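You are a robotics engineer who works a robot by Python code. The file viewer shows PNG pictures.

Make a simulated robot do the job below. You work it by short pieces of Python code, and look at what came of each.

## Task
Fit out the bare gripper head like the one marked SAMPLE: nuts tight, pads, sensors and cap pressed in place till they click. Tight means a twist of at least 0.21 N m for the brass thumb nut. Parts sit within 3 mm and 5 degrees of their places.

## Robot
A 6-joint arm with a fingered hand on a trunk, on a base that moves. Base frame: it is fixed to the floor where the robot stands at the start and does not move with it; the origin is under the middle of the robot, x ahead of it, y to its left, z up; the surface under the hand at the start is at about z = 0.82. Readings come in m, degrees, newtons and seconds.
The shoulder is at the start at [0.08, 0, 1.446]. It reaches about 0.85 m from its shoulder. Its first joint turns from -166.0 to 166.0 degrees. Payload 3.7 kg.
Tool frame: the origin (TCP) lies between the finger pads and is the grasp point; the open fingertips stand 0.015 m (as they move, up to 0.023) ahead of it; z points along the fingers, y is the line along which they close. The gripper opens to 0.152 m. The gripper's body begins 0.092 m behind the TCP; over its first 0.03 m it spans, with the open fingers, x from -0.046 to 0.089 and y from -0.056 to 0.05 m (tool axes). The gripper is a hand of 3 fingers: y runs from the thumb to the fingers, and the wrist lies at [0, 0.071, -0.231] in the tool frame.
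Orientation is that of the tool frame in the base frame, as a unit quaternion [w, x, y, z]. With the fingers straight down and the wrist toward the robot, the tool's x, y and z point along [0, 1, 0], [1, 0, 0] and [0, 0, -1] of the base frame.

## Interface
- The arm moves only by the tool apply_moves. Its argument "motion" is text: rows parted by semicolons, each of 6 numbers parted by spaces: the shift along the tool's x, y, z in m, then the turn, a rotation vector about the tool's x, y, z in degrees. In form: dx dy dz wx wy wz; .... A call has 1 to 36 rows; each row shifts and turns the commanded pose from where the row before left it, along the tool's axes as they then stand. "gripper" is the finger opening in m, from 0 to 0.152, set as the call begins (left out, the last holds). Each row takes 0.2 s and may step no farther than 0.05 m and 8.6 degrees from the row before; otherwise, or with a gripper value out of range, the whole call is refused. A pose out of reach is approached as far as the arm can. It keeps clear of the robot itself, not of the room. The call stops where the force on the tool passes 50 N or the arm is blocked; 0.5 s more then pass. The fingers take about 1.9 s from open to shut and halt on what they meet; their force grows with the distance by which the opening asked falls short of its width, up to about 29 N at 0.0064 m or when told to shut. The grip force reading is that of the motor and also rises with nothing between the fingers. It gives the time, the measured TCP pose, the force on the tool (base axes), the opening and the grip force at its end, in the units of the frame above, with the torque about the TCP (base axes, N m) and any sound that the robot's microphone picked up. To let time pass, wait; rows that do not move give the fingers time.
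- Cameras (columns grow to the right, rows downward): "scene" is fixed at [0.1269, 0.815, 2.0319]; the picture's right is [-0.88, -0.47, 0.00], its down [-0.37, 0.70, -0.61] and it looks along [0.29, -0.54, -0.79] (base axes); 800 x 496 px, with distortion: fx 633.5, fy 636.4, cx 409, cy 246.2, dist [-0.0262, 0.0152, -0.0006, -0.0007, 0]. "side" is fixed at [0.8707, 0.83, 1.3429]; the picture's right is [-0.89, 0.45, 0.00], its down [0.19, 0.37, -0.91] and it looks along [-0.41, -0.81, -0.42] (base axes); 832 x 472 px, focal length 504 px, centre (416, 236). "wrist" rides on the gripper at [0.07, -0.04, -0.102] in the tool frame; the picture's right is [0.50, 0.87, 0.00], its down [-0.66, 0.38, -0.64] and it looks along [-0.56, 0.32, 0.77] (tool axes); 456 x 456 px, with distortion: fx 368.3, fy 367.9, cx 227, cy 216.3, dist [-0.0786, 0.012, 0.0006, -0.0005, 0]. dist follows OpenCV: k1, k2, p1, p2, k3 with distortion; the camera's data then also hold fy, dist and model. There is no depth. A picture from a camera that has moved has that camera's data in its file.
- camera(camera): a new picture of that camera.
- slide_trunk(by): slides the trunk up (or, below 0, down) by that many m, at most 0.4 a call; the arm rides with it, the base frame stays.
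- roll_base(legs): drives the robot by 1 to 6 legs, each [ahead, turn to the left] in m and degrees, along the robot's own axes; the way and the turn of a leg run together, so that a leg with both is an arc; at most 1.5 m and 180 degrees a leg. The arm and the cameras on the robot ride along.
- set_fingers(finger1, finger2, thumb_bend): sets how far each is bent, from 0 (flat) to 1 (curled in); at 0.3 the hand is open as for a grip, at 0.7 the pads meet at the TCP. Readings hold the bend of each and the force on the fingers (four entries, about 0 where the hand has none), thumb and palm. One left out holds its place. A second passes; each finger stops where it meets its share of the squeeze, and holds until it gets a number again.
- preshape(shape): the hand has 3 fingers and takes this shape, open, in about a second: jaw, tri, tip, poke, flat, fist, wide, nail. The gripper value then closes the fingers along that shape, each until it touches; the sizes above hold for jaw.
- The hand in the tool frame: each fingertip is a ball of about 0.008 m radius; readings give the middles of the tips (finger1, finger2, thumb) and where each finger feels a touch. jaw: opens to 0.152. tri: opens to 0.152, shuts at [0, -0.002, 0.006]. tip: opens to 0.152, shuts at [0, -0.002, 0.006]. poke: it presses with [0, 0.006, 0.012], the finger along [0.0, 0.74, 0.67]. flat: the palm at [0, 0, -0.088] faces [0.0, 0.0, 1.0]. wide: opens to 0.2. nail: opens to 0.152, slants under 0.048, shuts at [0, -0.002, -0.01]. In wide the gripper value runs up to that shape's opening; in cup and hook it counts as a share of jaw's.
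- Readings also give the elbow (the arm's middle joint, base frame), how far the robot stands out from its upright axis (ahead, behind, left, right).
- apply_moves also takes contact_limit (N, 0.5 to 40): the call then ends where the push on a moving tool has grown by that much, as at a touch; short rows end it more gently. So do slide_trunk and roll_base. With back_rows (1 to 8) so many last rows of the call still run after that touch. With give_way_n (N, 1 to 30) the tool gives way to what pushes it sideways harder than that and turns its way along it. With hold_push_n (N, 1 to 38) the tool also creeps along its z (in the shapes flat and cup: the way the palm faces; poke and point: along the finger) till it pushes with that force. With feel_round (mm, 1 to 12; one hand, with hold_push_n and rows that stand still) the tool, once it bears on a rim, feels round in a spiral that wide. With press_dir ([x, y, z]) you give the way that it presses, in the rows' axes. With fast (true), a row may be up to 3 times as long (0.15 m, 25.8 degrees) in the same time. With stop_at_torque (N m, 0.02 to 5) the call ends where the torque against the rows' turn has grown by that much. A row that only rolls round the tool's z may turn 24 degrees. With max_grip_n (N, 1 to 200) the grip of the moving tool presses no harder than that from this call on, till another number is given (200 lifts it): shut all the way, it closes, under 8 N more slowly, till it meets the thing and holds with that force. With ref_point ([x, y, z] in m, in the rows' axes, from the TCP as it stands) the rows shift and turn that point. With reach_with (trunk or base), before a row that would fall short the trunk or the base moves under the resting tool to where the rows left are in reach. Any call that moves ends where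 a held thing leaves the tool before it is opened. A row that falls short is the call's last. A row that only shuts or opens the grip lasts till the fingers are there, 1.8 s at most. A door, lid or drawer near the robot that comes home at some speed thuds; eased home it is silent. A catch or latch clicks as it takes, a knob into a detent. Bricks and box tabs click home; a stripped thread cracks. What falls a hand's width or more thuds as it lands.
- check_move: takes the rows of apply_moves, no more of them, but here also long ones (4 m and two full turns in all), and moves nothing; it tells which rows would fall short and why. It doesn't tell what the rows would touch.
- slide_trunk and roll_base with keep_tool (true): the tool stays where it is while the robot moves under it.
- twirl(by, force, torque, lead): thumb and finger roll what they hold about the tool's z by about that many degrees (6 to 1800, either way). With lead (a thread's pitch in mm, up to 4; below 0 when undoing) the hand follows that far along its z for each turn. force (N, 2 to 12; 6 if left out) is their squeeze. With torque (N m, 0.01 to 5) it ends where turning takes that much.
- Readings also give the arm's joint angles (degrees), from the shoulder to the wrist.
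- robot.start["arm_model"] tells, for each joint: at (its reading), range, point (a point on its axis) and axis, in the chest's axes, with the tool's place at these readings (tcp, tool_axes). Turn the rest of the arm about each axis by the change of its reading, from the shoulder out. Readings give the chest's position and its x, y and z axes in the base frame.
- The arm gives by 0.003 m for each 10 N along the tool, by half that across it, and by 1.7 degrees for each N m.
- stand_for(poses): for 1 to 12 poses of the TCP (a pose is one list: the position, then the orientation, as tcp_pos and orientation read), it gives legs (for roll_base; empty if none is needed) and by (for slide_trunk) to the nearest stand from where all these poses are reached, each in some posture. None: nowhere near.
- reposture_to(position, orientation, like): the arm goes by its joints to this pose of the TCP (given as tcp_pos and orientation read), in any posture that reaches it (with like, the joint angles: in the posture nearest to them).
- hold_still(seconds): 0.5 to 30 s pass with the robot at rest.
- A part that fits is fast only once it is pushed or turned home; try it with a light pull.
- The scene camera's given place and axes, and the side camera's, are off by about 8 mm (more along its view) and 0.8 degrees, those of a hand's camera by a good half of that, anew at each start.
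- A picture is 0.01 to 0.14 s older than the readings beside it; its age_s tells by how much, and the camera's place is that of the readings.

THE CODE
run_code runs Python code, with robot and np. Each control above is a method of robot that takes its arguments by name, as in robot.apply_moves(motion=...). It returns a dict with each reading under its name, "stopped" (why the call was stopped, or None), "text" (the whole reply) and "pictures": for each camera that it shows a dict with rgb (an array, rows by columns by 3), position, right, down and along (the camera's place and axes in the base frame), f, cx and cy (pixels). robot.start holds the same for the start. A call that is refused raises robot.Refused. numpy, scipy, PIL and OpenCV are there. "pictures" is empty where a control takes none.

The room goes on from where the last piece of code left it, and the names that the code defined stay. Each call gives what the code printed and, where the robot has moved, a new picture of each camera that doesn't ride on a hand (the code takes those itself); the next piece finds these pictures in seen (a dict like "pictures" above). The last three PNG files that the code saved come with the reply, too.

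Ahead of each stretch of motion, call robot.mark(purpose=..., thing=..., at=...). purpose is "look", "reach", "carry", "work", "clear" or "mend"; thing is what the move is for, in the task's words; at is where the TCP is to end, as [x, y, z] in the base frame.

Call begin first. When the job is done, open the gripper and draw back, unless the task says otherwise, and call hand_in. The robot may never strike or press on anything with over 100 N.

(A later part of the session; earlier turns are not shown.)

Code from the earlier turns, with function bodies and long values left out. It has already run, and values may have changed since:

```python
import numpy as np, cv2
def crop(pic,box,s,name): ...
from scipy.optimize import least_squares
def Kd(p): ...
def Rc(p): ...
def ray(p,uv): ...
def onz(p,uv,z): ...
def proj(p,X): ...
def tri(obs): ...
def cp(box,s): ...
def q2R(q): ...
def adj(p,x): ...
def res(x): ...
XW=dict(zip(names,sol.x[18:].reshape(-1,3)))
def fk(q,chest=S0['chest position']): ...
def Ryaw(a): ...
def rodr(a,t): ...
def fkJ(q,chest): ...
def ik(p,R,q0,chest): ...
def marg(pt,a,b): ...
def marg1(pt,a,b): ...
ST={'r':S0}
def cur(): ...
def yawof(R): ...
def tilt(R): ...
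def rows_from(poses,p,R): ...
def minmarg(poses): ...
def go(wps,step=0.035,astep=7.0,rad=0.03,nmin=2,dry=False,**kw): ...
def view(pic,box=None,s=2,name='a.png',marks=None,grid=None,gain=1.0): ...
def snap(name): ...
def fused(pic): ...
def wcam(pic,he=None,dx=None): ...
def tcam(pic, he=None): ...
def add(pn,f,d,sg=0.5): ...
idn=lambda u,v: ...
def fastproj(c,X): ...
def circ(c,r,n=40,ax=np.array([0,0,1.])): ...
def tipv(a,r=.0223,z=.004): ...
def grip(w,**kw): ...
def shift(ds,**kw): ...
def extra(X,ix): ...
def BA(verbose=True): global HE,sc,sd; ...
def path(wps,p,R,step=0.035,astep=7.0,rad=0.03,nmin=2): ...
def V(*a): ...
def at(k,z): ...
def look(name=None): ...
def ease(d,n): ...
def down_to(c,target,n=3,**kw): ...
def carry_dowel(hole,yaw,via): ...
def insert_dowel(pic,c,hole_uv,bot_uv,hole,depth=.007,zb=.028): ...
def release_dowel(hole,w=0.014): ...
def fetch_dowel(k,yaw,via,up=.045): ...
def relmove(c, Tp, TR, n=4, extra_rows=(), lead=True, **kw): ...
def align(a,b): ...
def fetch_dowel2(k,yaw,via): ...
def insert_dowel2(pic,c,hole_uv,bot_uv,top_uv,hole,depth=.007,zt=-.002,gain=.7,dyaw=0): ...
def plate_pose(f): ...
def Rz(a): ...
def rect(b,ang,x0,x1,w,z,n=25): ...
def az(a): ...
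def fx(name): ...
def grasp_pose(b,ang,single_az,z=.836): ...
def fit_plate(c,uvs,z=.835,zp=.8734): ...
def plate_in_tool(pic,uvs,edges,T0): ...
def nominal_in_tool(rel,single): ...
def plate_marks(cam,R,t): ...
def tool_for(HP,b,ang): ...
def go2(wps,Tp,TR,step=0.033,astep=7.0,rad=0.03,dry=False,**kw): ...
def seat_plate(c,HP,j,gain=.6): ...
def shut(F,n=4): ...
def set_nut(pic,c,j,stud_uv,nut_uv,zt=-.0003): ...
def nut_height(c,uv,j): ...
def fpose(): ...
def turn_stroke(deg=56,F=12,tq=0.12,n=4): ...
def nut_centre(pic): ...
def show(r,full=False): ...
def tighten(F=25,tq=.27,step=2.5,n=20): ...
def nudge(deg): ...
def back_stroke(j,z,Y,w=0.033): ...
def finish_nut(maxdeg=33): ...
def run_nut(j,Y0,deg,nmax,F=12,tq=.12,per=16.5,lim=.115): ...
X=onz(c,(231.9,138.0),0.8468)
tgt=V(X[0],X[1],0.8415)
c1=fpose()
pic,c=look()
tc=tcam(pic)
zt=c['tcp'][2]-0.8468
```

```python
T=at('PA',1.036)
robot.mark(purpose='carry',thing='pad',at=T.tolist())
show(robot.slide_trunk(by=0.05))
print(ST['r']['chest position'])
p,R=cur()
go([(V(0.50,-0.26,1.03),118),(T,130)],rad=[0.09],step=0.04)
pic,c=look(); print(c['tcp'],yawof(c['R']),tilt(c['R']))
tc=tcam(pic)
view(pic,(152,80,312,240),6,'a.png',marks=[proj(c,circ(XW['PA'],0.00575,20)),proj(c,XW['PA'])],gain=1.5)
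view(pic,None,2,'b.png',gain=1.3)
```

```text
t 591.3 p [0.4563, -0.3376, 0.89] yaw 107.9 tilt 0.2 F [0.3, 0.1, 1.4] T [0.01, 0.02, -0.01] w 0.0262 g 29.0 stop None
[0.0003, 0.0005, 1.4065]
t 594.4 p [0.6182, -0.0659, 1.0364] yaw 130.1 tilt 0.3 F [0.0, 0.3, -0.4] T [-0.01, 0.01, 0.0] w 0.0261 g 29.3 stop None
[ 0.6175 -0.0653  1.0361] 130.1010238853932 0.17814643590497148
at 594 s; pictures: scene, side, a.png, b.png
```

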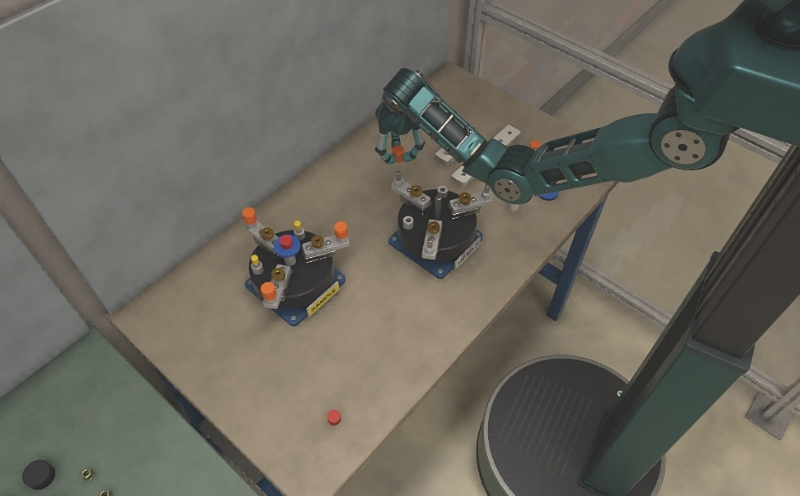

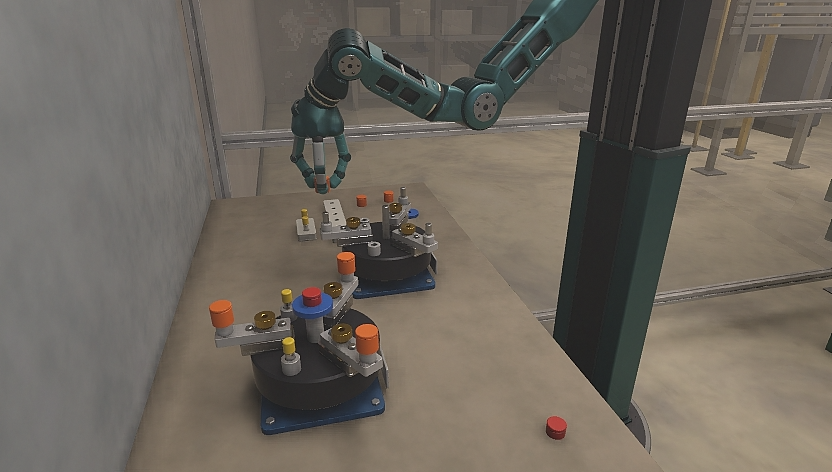

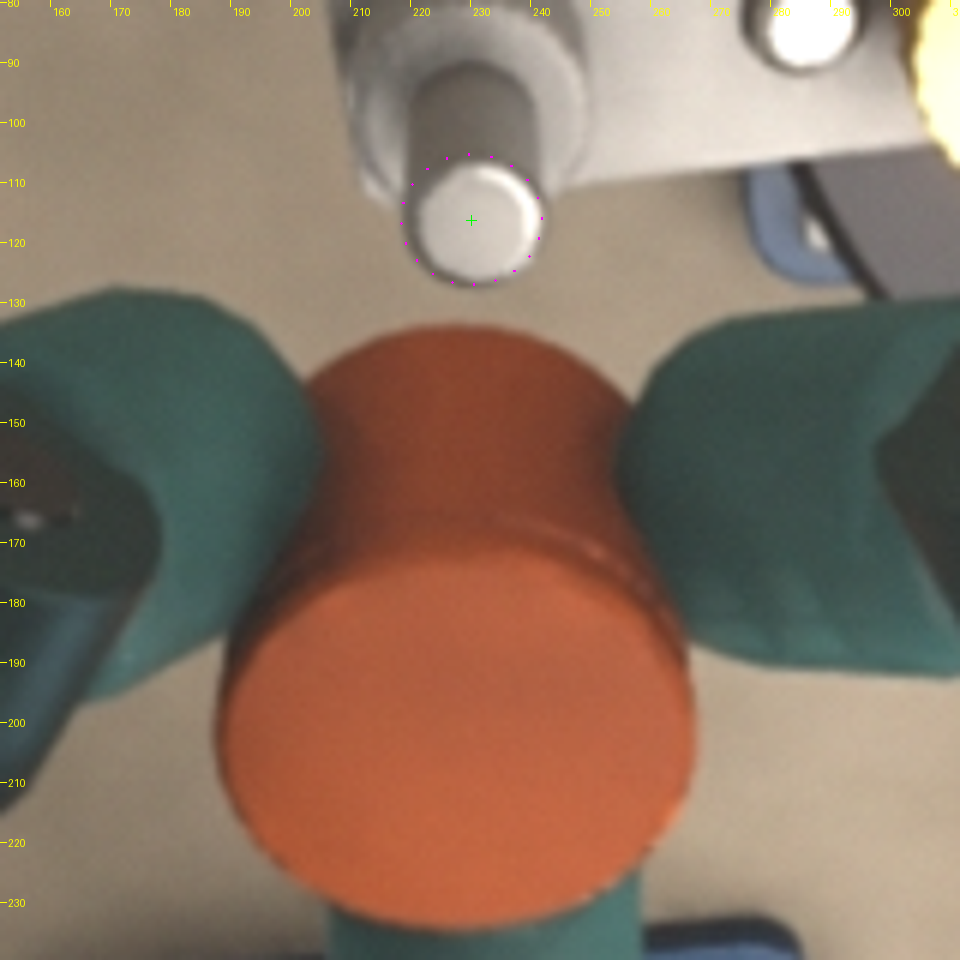

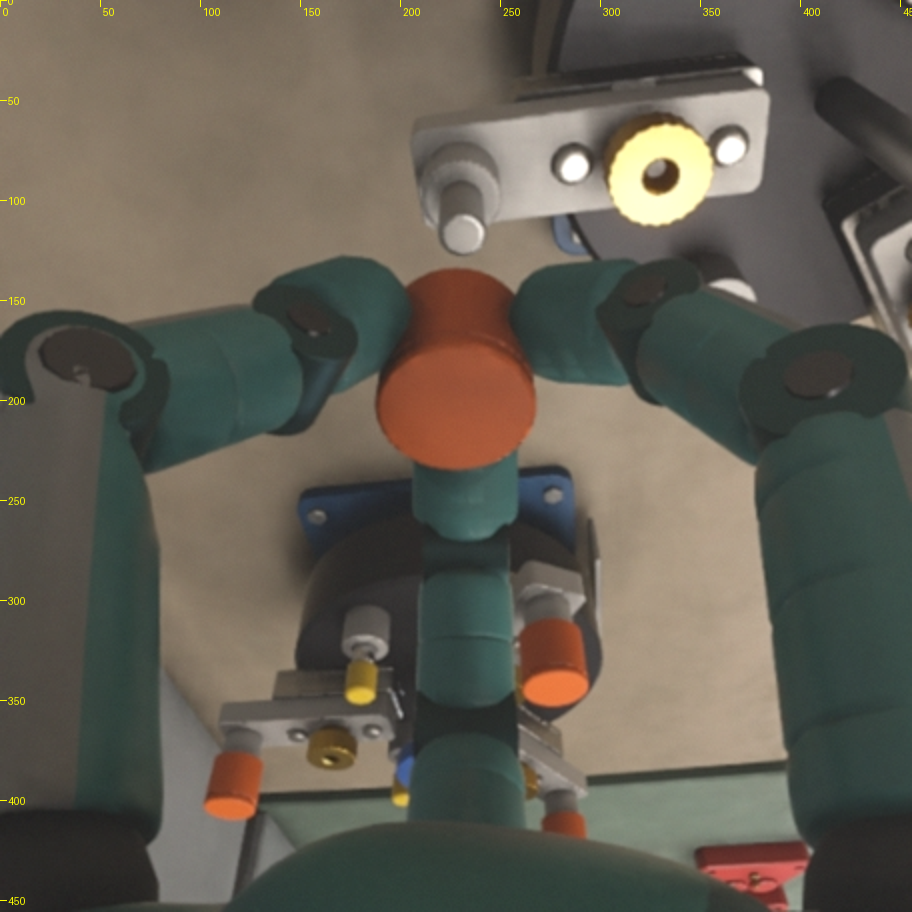

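```python
def fitcyl(tc,top,bot,z0,h,r0,sz=0.0004,st=1.5,sr=0.0005,rb=None):
    # cylinder held in tool frame; top/bot: pixel points on the top / bottom rim
    def geo(x):
        ax=V(x[3],x[4],1.);ax/=np.linalg.norm(ax); ct=x[:3]; return ct,ct+ax*h,ax,x[5]
    def dist(C,ax,r,uv):
        out=[]
        for q in uv:
            o,v=ray(tc,q); t=((C-o)@ax)/(v@ax); P_=o+v*t; out.append(np.linalg.norm(P_-C)-r)
        return out
    def res(x):
        ct,cb,ax,r=geo(x)
        return np.r_[np.array(dist(ct,ax,r,top)+dist(cb,ax,rb or r,bot))/0.00015,(x[2]-z0)/sz,x[3:5]/np.radians(st),(r-r0)/sr]
    s=least_squares(res,[0,0,z0,0,0,r0],x_scale=0.001); ct,cb,ax,r=geo(s.x)
    print('top',np.round(ct*1e3,2),'bot',np.round(cb*1e3,2),'tilt',np.round(np.degrees(s.x[3:5]),2),'r',round(r*1e3,2),'res',np.round(s.fun,1))
    return ct,cb,ax,r
m=cp((152,80),6)
top=[m(*q) for q in [(457,552),(457,930),(222,745),(694,745),(330,903),(600,893),(330,588),(590,588)]]
bot=[m(*q) for q in [(460,325),(310,380),(630,396),(380,338),(550,342)]]
ct,cb,ax,rr=fitcyl(tc,top,bot,-0.0067,0.0258,0.0138)
Xp=onz(c,m(478,222),0.9762); print(Xp,XW['PA'])
view(pic,(152,80,312,240),6,'a.png',marks=[proj(tc,circ(ct,rr,40,ax)),proj(tc,circ(cb,rr,40,ax)),proj(c,circ(Xp,0.005,20)),proj(c,circ(V(Xp[0],Xp[1],0.952),0.0105,30)),proj(c,circ(V(Xp[0],Xp[1],0.9378),0.0105,30))],gain=1.5)
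```

```text
top [-1.87 -0.83 -7.05] bot [-1.37 -0.95 18.75] tilt [ 1.11 -0.28] r 14.23 res [ 1.9  0.9 -2.  -2.3  1.7 -0.3 -1.4 -0.4  0.5 -0.3  0.9  0.6  0.5 -0.9  0.7 -0.2  0.9]
[ 0.617  -0.0664  0.9762] [ 0.6175 -0.0666  0.9762]
at 594 s; pictures: a.png
```

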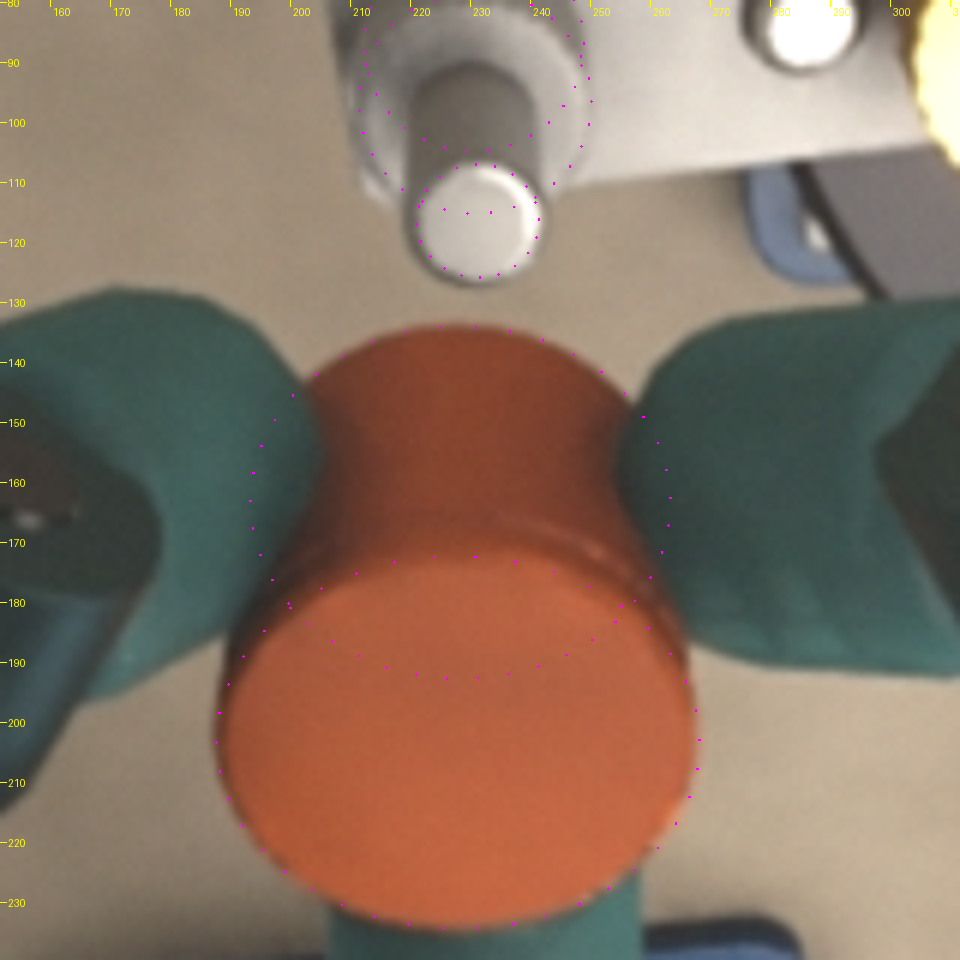

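```python
TR=Ryaw(130)
def tcp_for(Xp,cb,TR,zb): 
    T=V(Xp[0],Xp[1],zb)-TR@cb; return T
T=tcp_for(Xp,cb,TR,0.9762+0.004); print(T)
robot.mark(purpose='carry',thing='pad',at=[T[0],T[1],0.972])
relmove(c,T,TR,4)
c1=fpose(); e=T-c1['tcp']; print('err',e)
rows=[V(e[0],e[1],-0.002)]+[V(0,0,-0.004)]*6
r=shift(rows,contact_limit=7)
print(r['text'][-600:])
pic,c=look(); print(c['tcp'])
view(pic,(132,60,332,260),5,'a.png',gain=1.4)
```

```text
[ 0.6153 -0.0665  0.9989]
t 595.5 p [0.6145, -0.0682, 0.9996] yaw 130.1 tilt 0.2 F [-0.3, 0.1, -0.6] T [-0.01, 0.02, 0.0] w 0.0261 g 29.3 stop None
err [ 0.0004  0.0007 -0.0005]
t 597.1 p [0.6146, -0.0666, 0.9903] yaw 130.2 tilt 0.3 F [-0.7, -0.3, -0.4] T [0.0, -0.01, -0.02] w 0.0262 g 28.5 stop stopped in row 5: the force on the tool changed by as much as was asked; the commanded pose now lies on the row's line, as far along as the tool got
], [-0.0111, 0.0063, 0.0056], [0.0, -0.0159, 0.005]]
joint angles: [1.6, 37.0, 0.0, 75.0, -28.7, -83.5, -135.8]
elbow: [0.3124, -0.0063, 1.1542]
joints allow a turn about the tool's z of: [70.0, -30.0]
trunk travel left (down, up): [-0.768, 0.072]
robot x, y, heading: [0.002, -0.0005, 0.1]
stands out: [0.668, 0.268, 0.304, 0.304]
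chest position: [-0.0001, 0.0009, 1.4064]
chest axes: [[1.0, 0.0, 0.0002], [0.0, 1.0, -0.0001], [-0.0002, 0.0001, 1.0]]
stopped in row 5: the force on the tool changed by as much as was asked; the commanded pose now lies on the row's line, as far along as the tool got
[ 0.6152 -0.0663  0.9906]
at 597 s; pictures: scene, side, a.png
```

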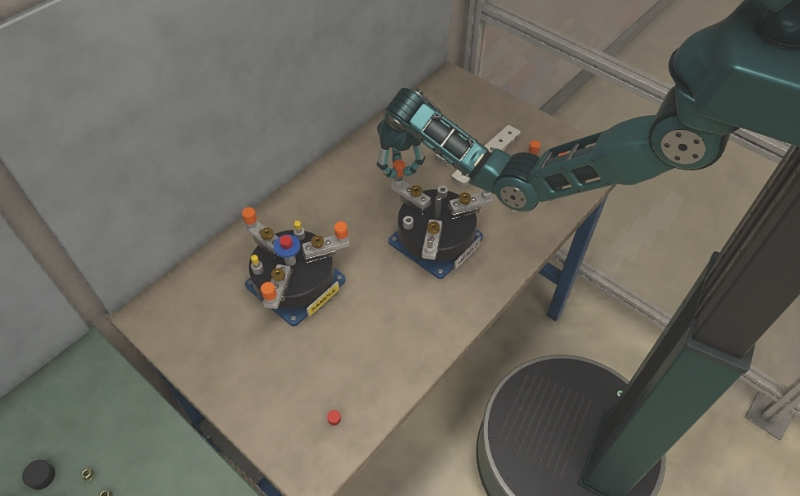

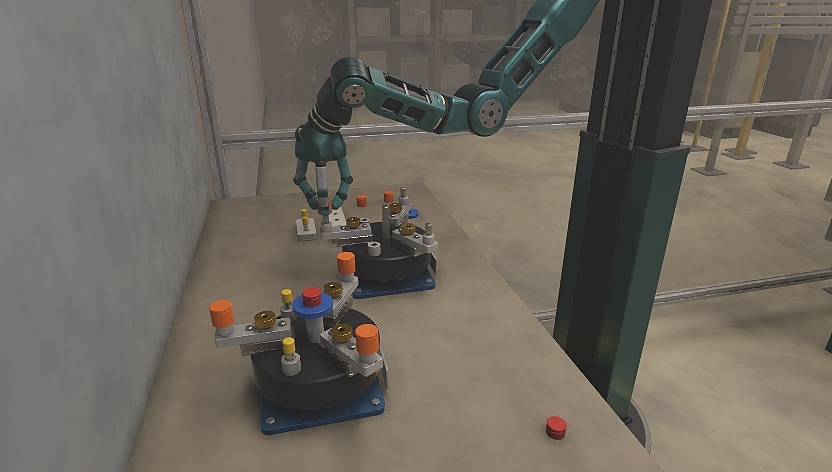

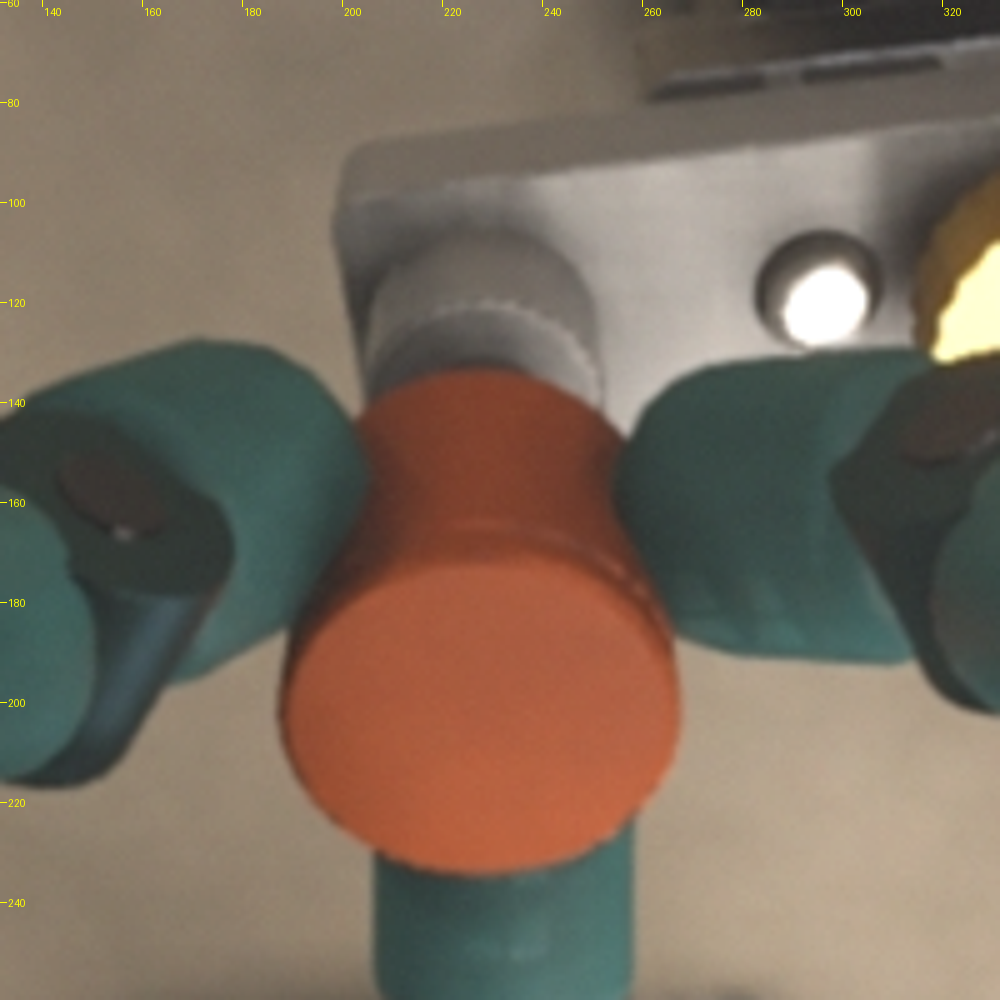

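```python
Pb=c['tcp']+c['R']@cb; print('pad bottom',Pb,'pin',Xp)
view(pic,(182,90,282,190),9,'a.png',marks=[proj(c,circ(V(Xp[0],Xp[1],0.952),0.0105,40)),proj(c,circ(V(Xp[0],Xp[1],0.952),0.006,30)),proj(c,circ(V(Xp[0],Xp[1],0.9378),0.0105,40)),proj(tc,circ(cb,rr,40,ax))],gain=1.5)
s=fx('side'); uv=proj(s,Xp)[0]
view(s,(uv[0]-30,uv[1]-30,uv[0]+30,uv[1]+30),14,'b.png',gain=1.3)
s=fx('scene'); uv=proj(s,Xp)[0]
view(s,(uv[0]-30,uv[1]-30,uv[0]+30,uv[1]+30),14,'c.png',gain=1.3)
```

```text
pad bottom [ 0.6169 -0.066   0.9718] pin [ 0.617  -0.0664  0.9762]
at 597 s; pictures: a.png, b.png, c.png
```

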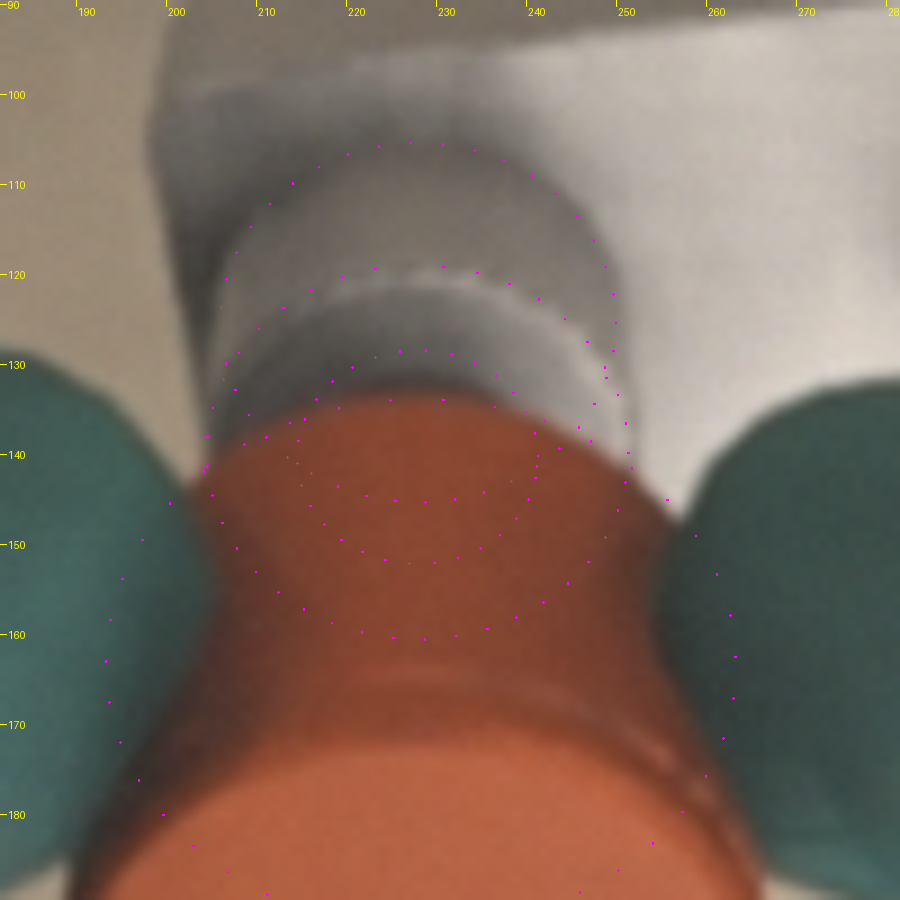

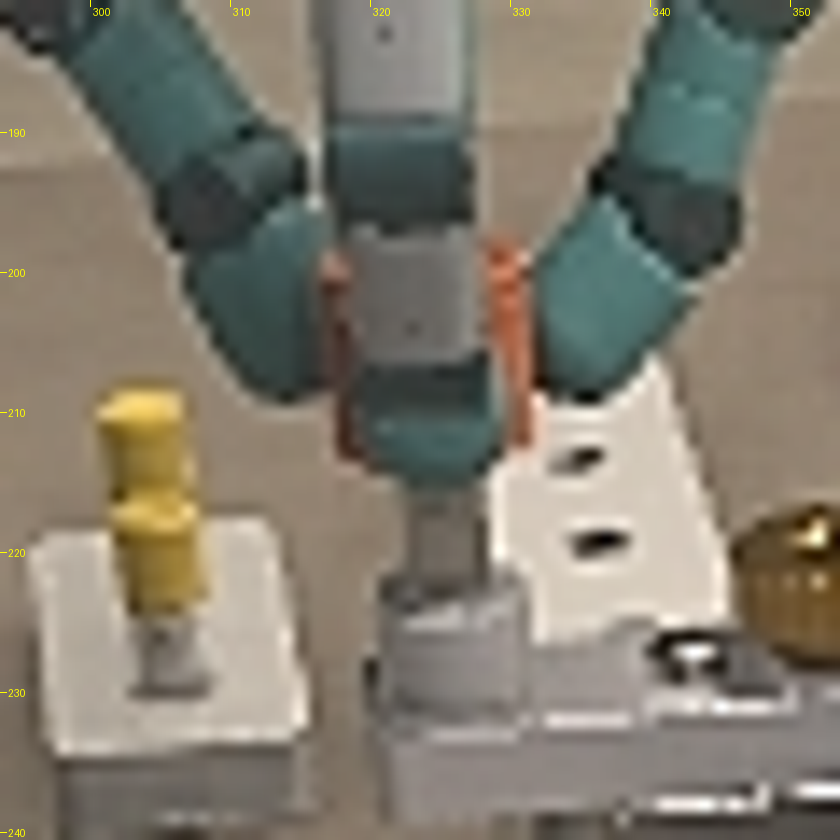

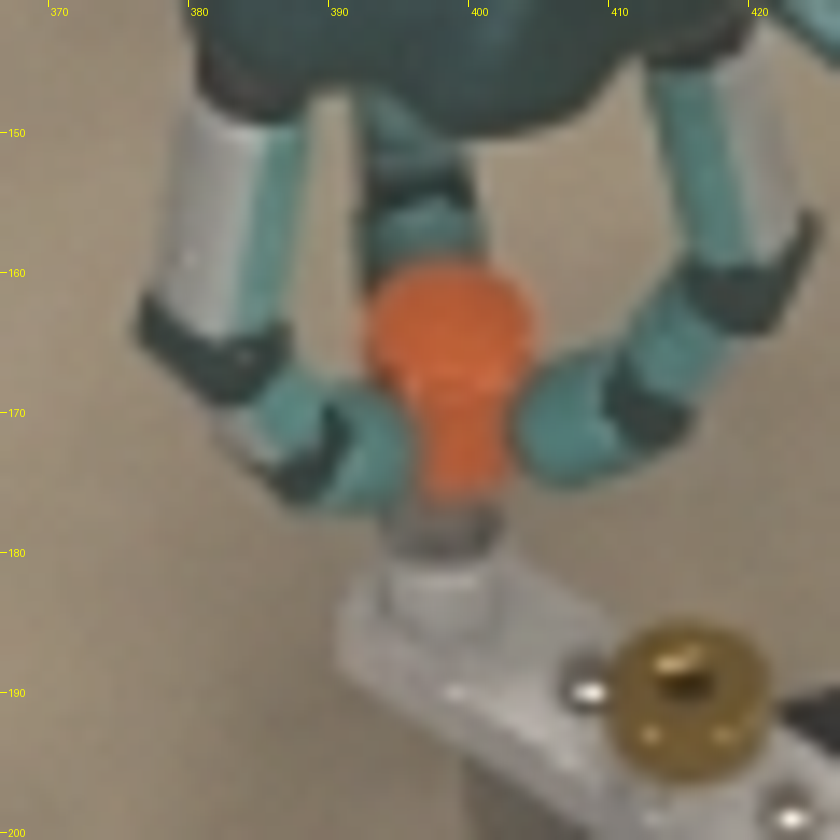

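```python
robot.mark(purpose='work',thing='pad',at=[0.615,-0.0665,0.972])
r=shift([V(0,0,-0.004)]*7,contact_limit=28)
print(r['text'][:700])
pic,c=look(); print(c['tcp'])
view(pic,(132,60,332,260),5,'a.png',marks=[proj(tc,circ(ct,rr,40,ax)),proj(tc,circ(cb,rr,40,ax))],gain=1.4)
```

```text
t 598.8 p [0.6159, -0.0667, 0.969] yaw 130.3 tilt 0.9 F [2.1, 3.1, 9.3] T [-0.06, -0.04, -0.02] w 0.0265 g 29.3 stop None
    {'heard': 'snap'}
time_s: 598.8
tcp_pos: [0.6159, -0.0667, 0.969]
orientation: [0.007, -0.345, 0.939, -0.003]
ft_force: [2.1, 3.1, 9.3]
torque: [-0.06, -0.04, -0.02]
width: 0.0265
finger_force: 29.3
shape: tip
bend: [0.66, 0.66, 0.62]
finger forces: [26.6, 28.4, 0.0, 0.0, 29.9, 0.1]
fingertips: [[0.0151, 0.0095, 0.0044], [-0.0151, 0.0094, 0.0052], [0.0007, -0.021, 0.0046]]
touch: [[0.0111, 0.0057, 0.0056], [-0.0117, 0.0066, 0.0048], [0.0, -0.0163, 0.0052]]
joint angles: [1.5, 36.0, 0.0, 71.8, -29.1, -79.4, -133.5]
elbow: [0.3112, -0.0058, 1.1506]
joints allow a turn about the tool's z of: [70.0, -30.0]
trunk travel left (down, up): [-0.768, 0.072]
robot x, y, heading: [0.002, -0.0005, 0.1]
stands out: [0.667,
[ 0.6152 -0.0653  0.9695]
at 599 s; pictures: scene, side, a.png
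```

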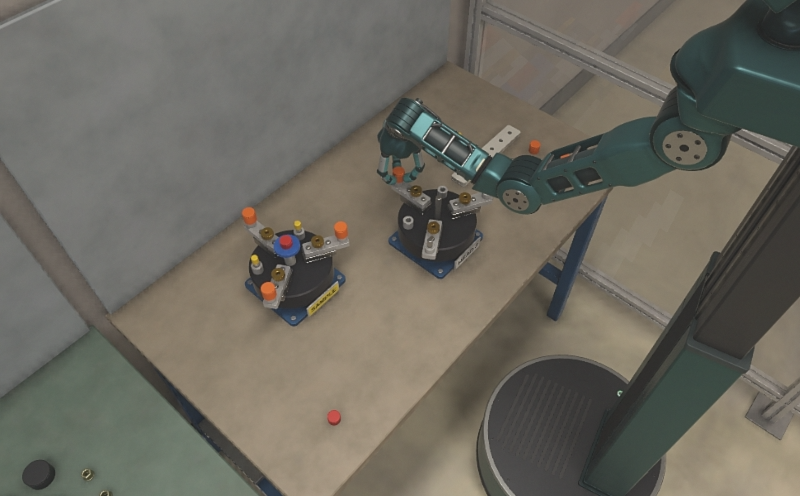

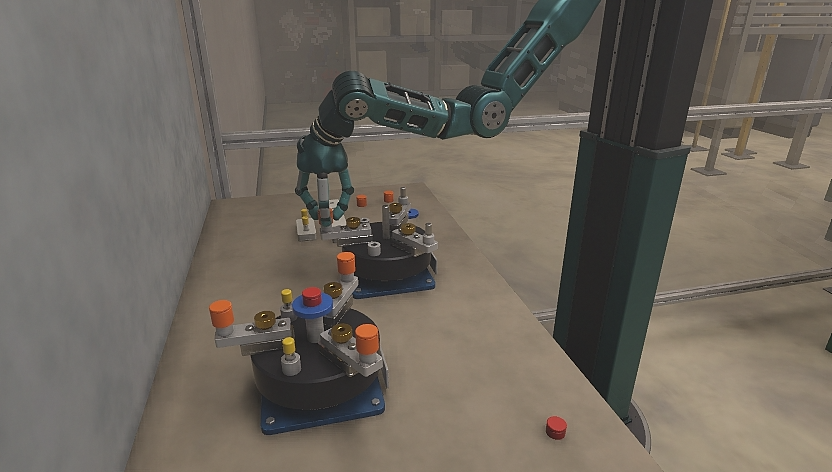

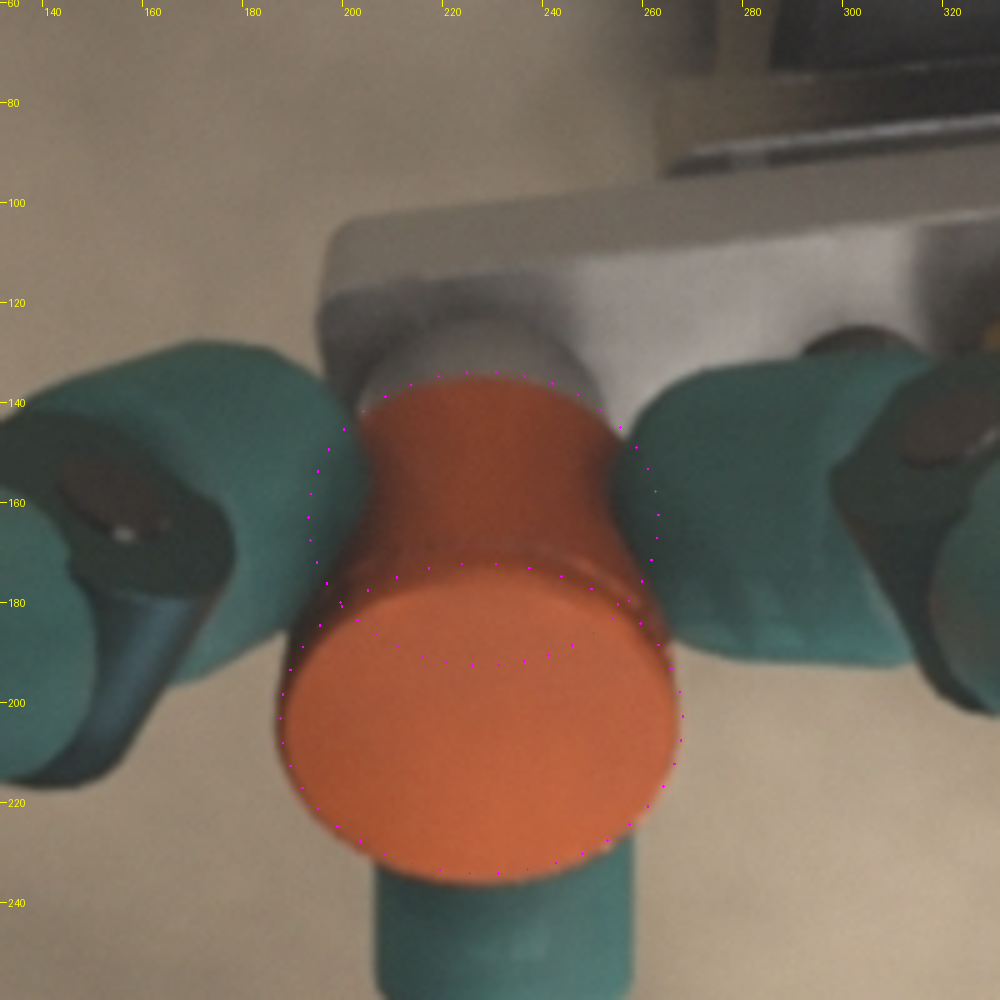

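```python
robot.mark(purpose='work',thing='pad',at=[0.615,-0.0665,0.971])
r=shift([V(0,0,0.004),V(0,0,0.004),V(0,0,0.003)])
c1=fpose(); print(c1['tcp'])
```

```text
t 599.5 p [0.6148, -0.0645, 0.9697] yaw 130.2 tilt 0.2 F [2.8, 1.8, -4.2] T [-0.06, -0.06, -0.02] w 0.0265 g 29.1 stop None
[ 0.6158 -0.0645  0.9707]
at 600 s; pictures: scene, side
```

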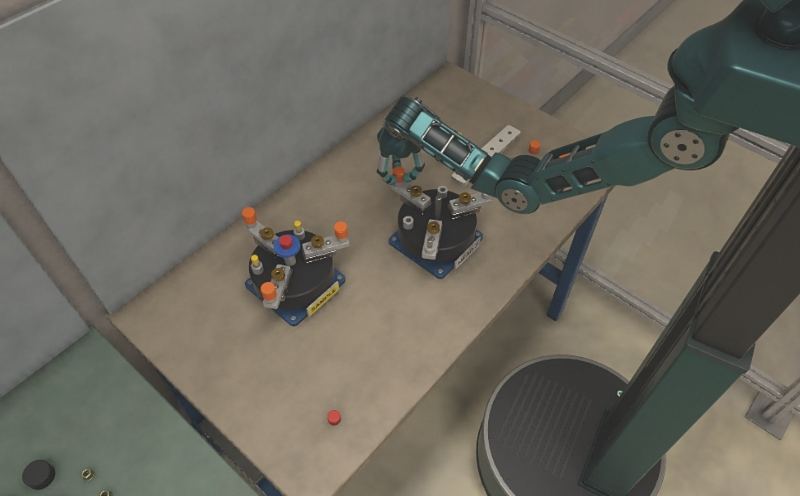

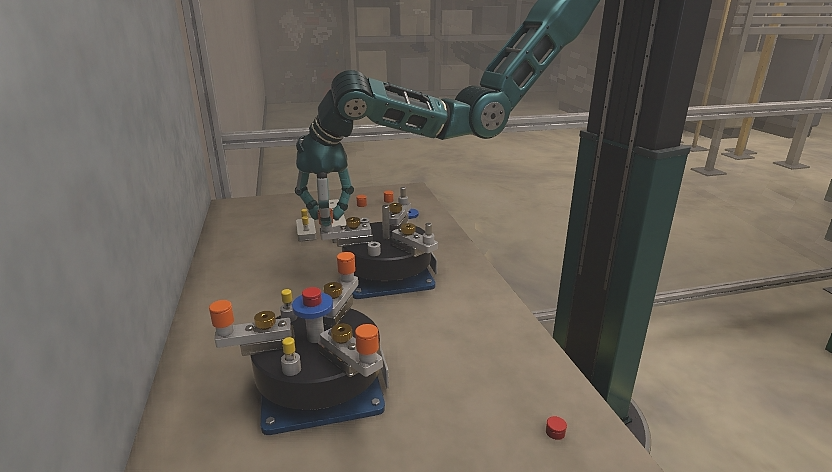

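```python
p,R=cur()
robot.mark(purpose='clear',thing='pad',at=[p[0],p[1],1.02])
grip(0.046)
p,R=cur()
H=at('pad2',0.889)
robot.mark(purpose='reach',thing='pad',at=H.tolist())
go([(V(p[0],p[1],1.035),130),(V(H[0]+0.02,H[1]+0.035,0.97),104),(H,102)],rad=[0.03,0.06],step=0.04)
pic,c=look(); print(c['tcp'],yawof(c['R']))
view(pic,(152,70,312,230),6,'a.png',marks=[proj(c,circ(XW['pad2'],0.014)),proj(c,XW['pad2'])],gain=1.5)
s=fx('side'); uv=proj(s,Xp)[0]
view(s,(uv[0]-30,uv[1]-30,uv[0]+30,uv[1]+30),14,'b.png',marks=[proj(s,circ(V(Xp[0],Xp[1],0.979),0.014))],gain=1.1)
```

```text
t 601.5 p [0.6149, -0.0663, 0.9714] yaw 130.2 tilt 0.2 F [-0.3, -0.2, -0.1] T [0.01, 0.01, 0.0] w 0.0482 g 0.1 stop None
t 605.3 p [0.4022, -0.4447, 0.8925] yaw 101.9 tilt 0.4 F [0.2, 0.8, 0.2] T [0.01, 0.02, 0.0] w 0.0465 g 0.0 stop None
[ 0.4017 -0.4439  0.8927] 102.03083201039104
at 605 s; pictures: scene, side, a.png, b.png
```

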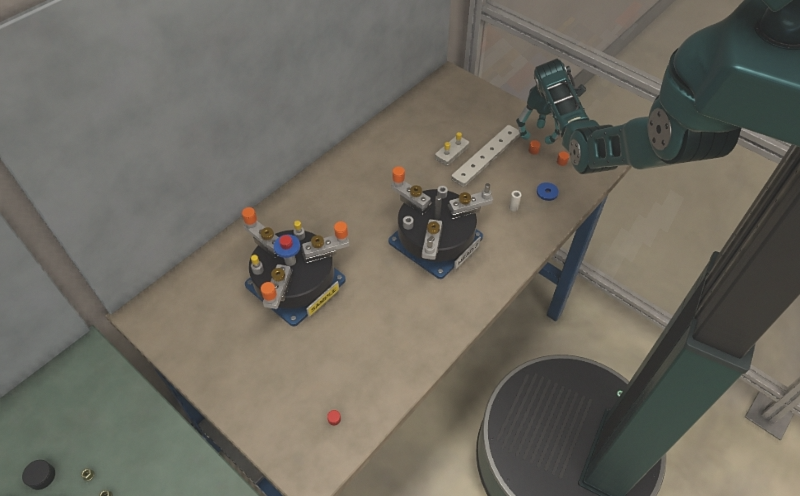

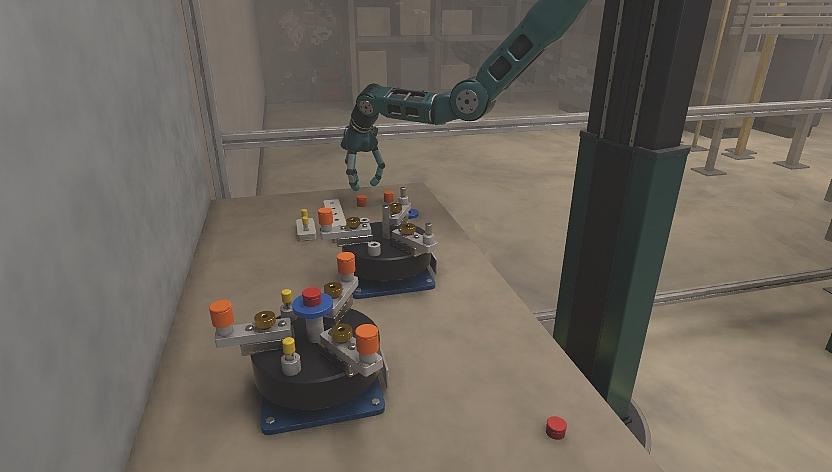

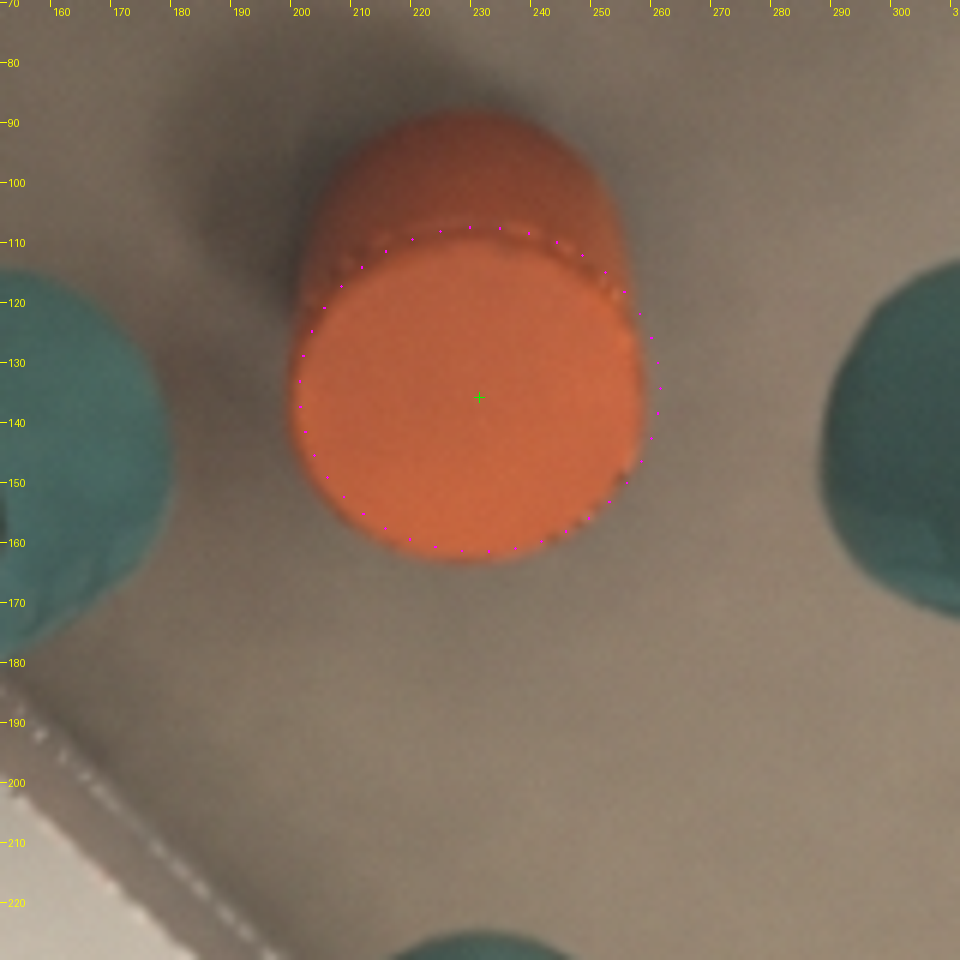

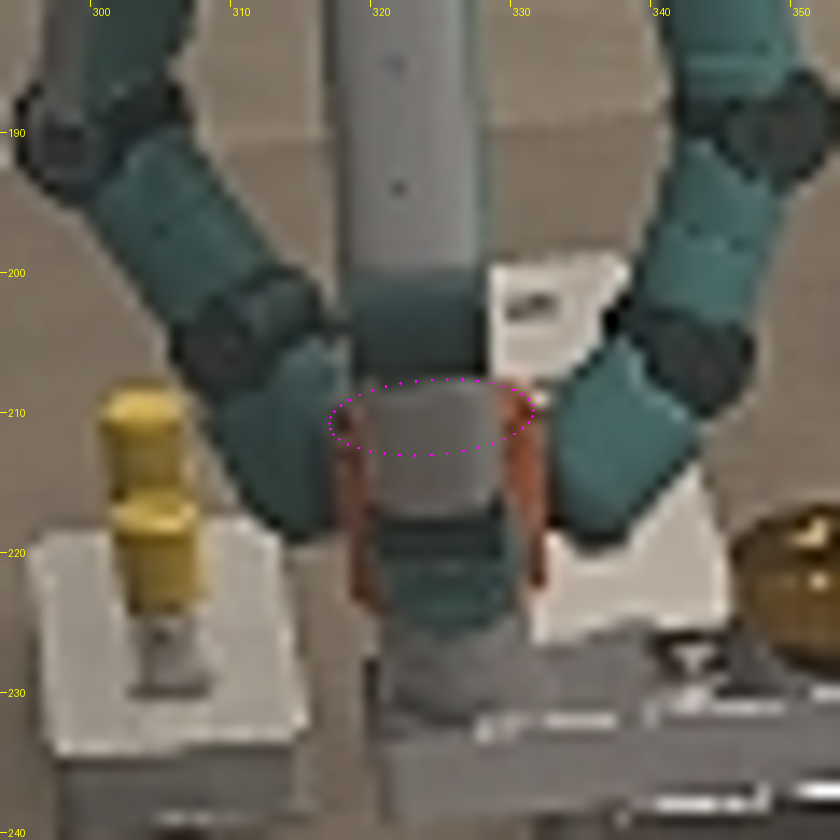

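```python
m=cp((152,70),6)
X=onz(c,m(467,402),0.8468); print(X)
tgt=V(X[0],X[1],0.8415)
robot.mark(purpose='reach',thing='pad',at=tgt.tolist())
down_to(c,tgt,4)
r=shut(29,4); assert r['finger_force']>20 and 0.023<r['width']<0.03
cg=fpose(); print(cg['tcp']); ztop=cg['tcp'][2]-0.8468
T=at('PB',1.036)
robot.mark(purpose='carry',thing='pad',at=T.tolist())
p,R=cur()
go([(V(p[0],p[1],0.90),102),(V(0.413,-0.27,1.025),118),(T,130)],rad=[0.03,0.08],step=0.04)
pic,c=look(); print(c['tcp'],yawof(c['R']),tilt(c['R']))
tc=tcam(pic)
view(pic,(152,80,312,240),6,'a.png',marks=[proj(c,circ(XW['PB'],0.00575,20)),proj(c,XW['PB'])],gain=1.5)
```

```text
[ 0.4039 -0.4432  0.8468]
t 606.5 p [0.4054, -0.4431, 0.8413] yaw 102.1 tilt 0.4 F [1.3, 0.3, 0.4] T [0.01, 0.01, -0.01] w 0.0465 g 0.1 stop None
t 608.2 p [0.4049, -0.4426, 0.8412] yaw 102.1 tilt 0.4 F [-0.4, 0.0, 0.5] T [-0.04, -0.04, -0.01] w 0.0233 g 29.2 stop None
[[0.0162, 0.0103, 0.0068], [-0.0156, 0.0094, 0.0058], [-0.0005, -0.02, 0.0055]] [25.9, 26.5, 0.0, 0.0, 27.9, 0.0]
[ 0.404  -0.4423  0.8403]
t 611.3 p [0.4187, -0.1304, 1.0372] yaw 129.6 tilt 0.0 F [0.4, 1.3, -0.9] T [-0.01, -0.01, -0.02] w 0.0233 g 29.5 stop None
[ 0.4184 -0.1302  1.0376] 129.64772411861117 0.05611821244396925
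at 611 s; pictures: scene, side, a.png
```

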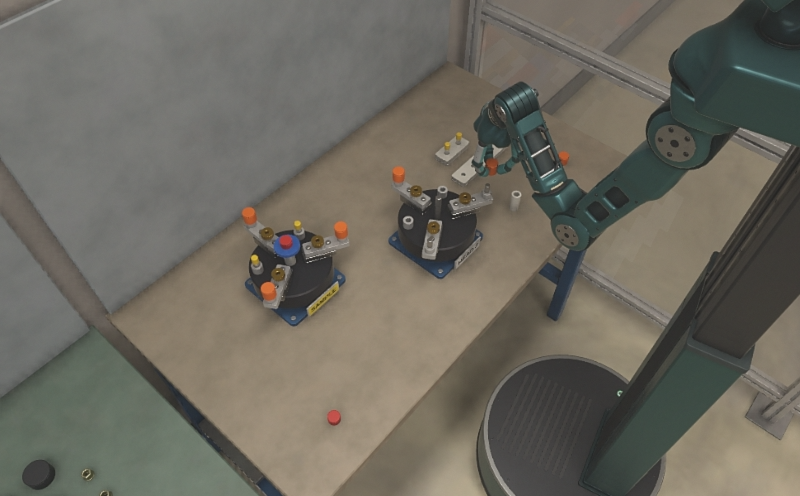

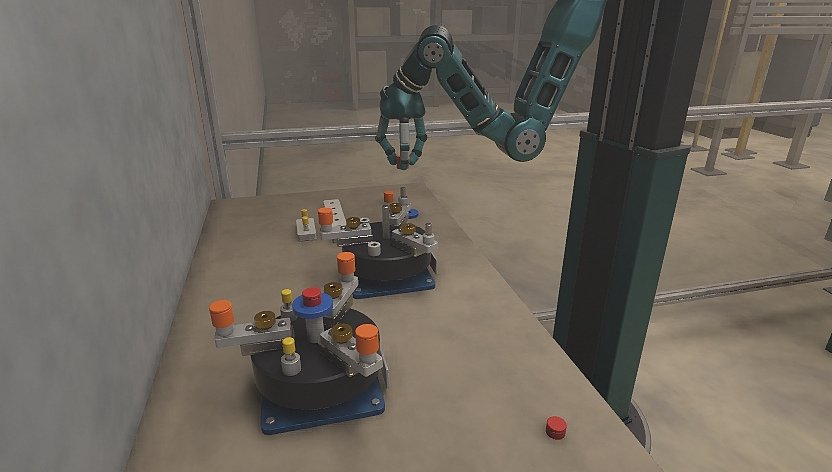

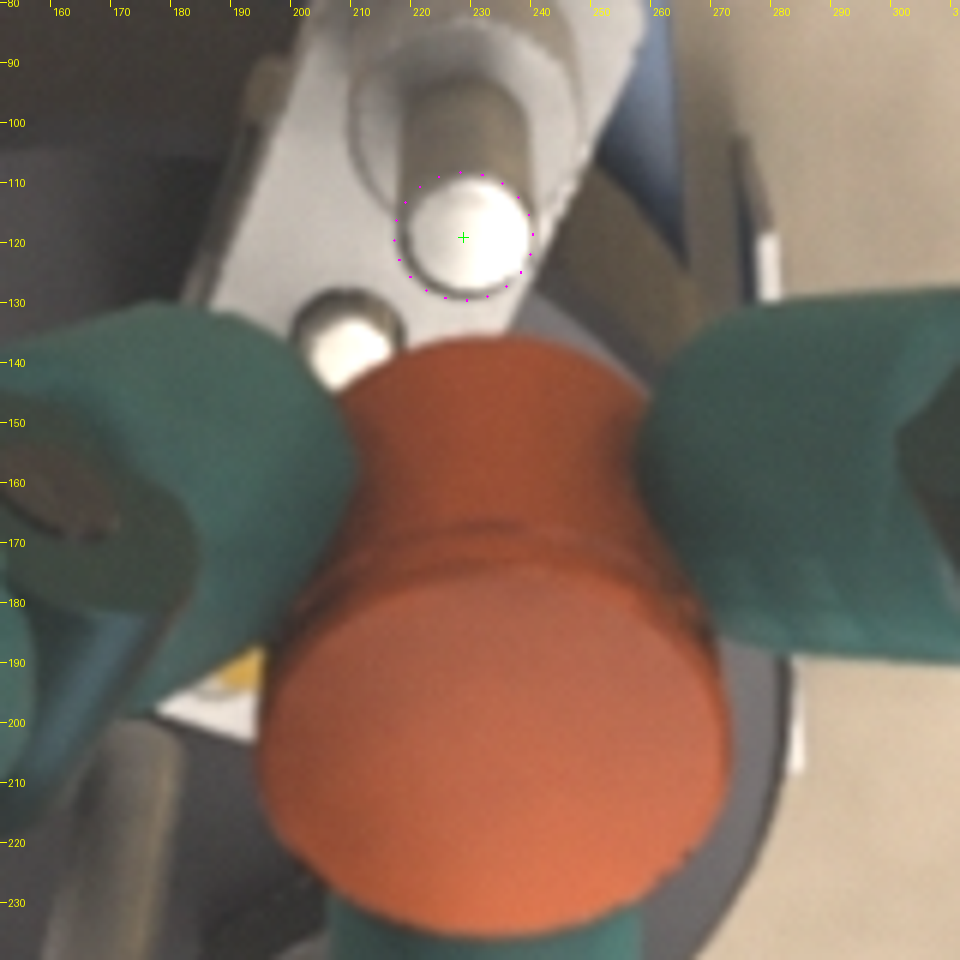

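```python
m=cp((152,80),6)
top=[m(*q) for q in [(495,562),(493,937),(260,750),(730,750),(335,895),(650,888),(368,595),(630,597)]]
bot=[m(*q) for q in [(495,335),(345,392),(650,388),(420,345),(570,346)]]
ct,cb,ax,rr=fitcyl(tc,top,bot,ztop,0.0258,0.0141,sr=0.0002)
Xp=onz(c,m(469,235),0.9762); print(Xp,XW['PB']); XW['PB']=Xp
def press_pad(c,Xp,cb,yaw,thing='pad'):
    TR=Ryaw(yaw); T=tcp_for(Xp,cb,TR,0.9762+0.004); print(T)
    robot.mark(purpose='carry',thing=thing,at=T.tolist())
    relmove(c,T,TR,4)
    c1=fpose(); e=T-c1['tcp']; print('err',e)
    assert np.linalg.norm(e[:2])<0.004
    robot.mark(purpose='work',thing=thing,at=[T[0],T[1],T[2]-0.029])
    rows=[V(e[0],e[1],-0.002+e[2])]+[V(0,0,-0.0043)]*8
    r=shift(rows,contact_limit=28)
    return r
r=press_pad(c,Xp,cb,130)
pic,c=look(); print(c['tcp'])
view(pic,(132,60,332,260),5,'a.png',marks=[proj(tc,circ(ct,rr,40,ax)),proj(tc,circ(cb,rr,40,ax))],gain=1.4)
```

```text
top [-1.41  1.36 -6.88] bot [-0.86  1.45 18.91] tilt [1.21 0.2 ] r 14.23 res [ 1.3  1.  -2.4 -1.9  2.8 -1.5 -1.   0.1  0.2 -1.1  1.7  0.9  0.5 -1.   0.8  0.1  0.7]
[ 0.4193 -0.1299  0.9762] [ 0.4198 -0.1299  0.9762]
[ 0.4195 -0.1316  0.9991]
t 612.6 p [0.4215, -0.131, 0.9994] yaw 130.2 tilt 0.2 F [-0.2, 0.2, -0.4] T [-0.02, 0.01, -0.01] w 0.0233 g 29.2 stop None
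err [-0.0022 -0.0008 -0.0005]
t 614.6 p [0.422, -0.1331, 0.9901] yaw 130.4 tilt 1.4 F [0.7, -0.8, 7.2] T [0.03, 0.05, -0.01] w 0.0252 g 29.1 stop stopped in row 7: the force on the tool changed by as much as was asked; the commanded pose now lies on the row's line, as far along as the tool got
[ 0.4216 -0.1325  0.9909]
at 615 s; pictures: scene, side, a.png
```

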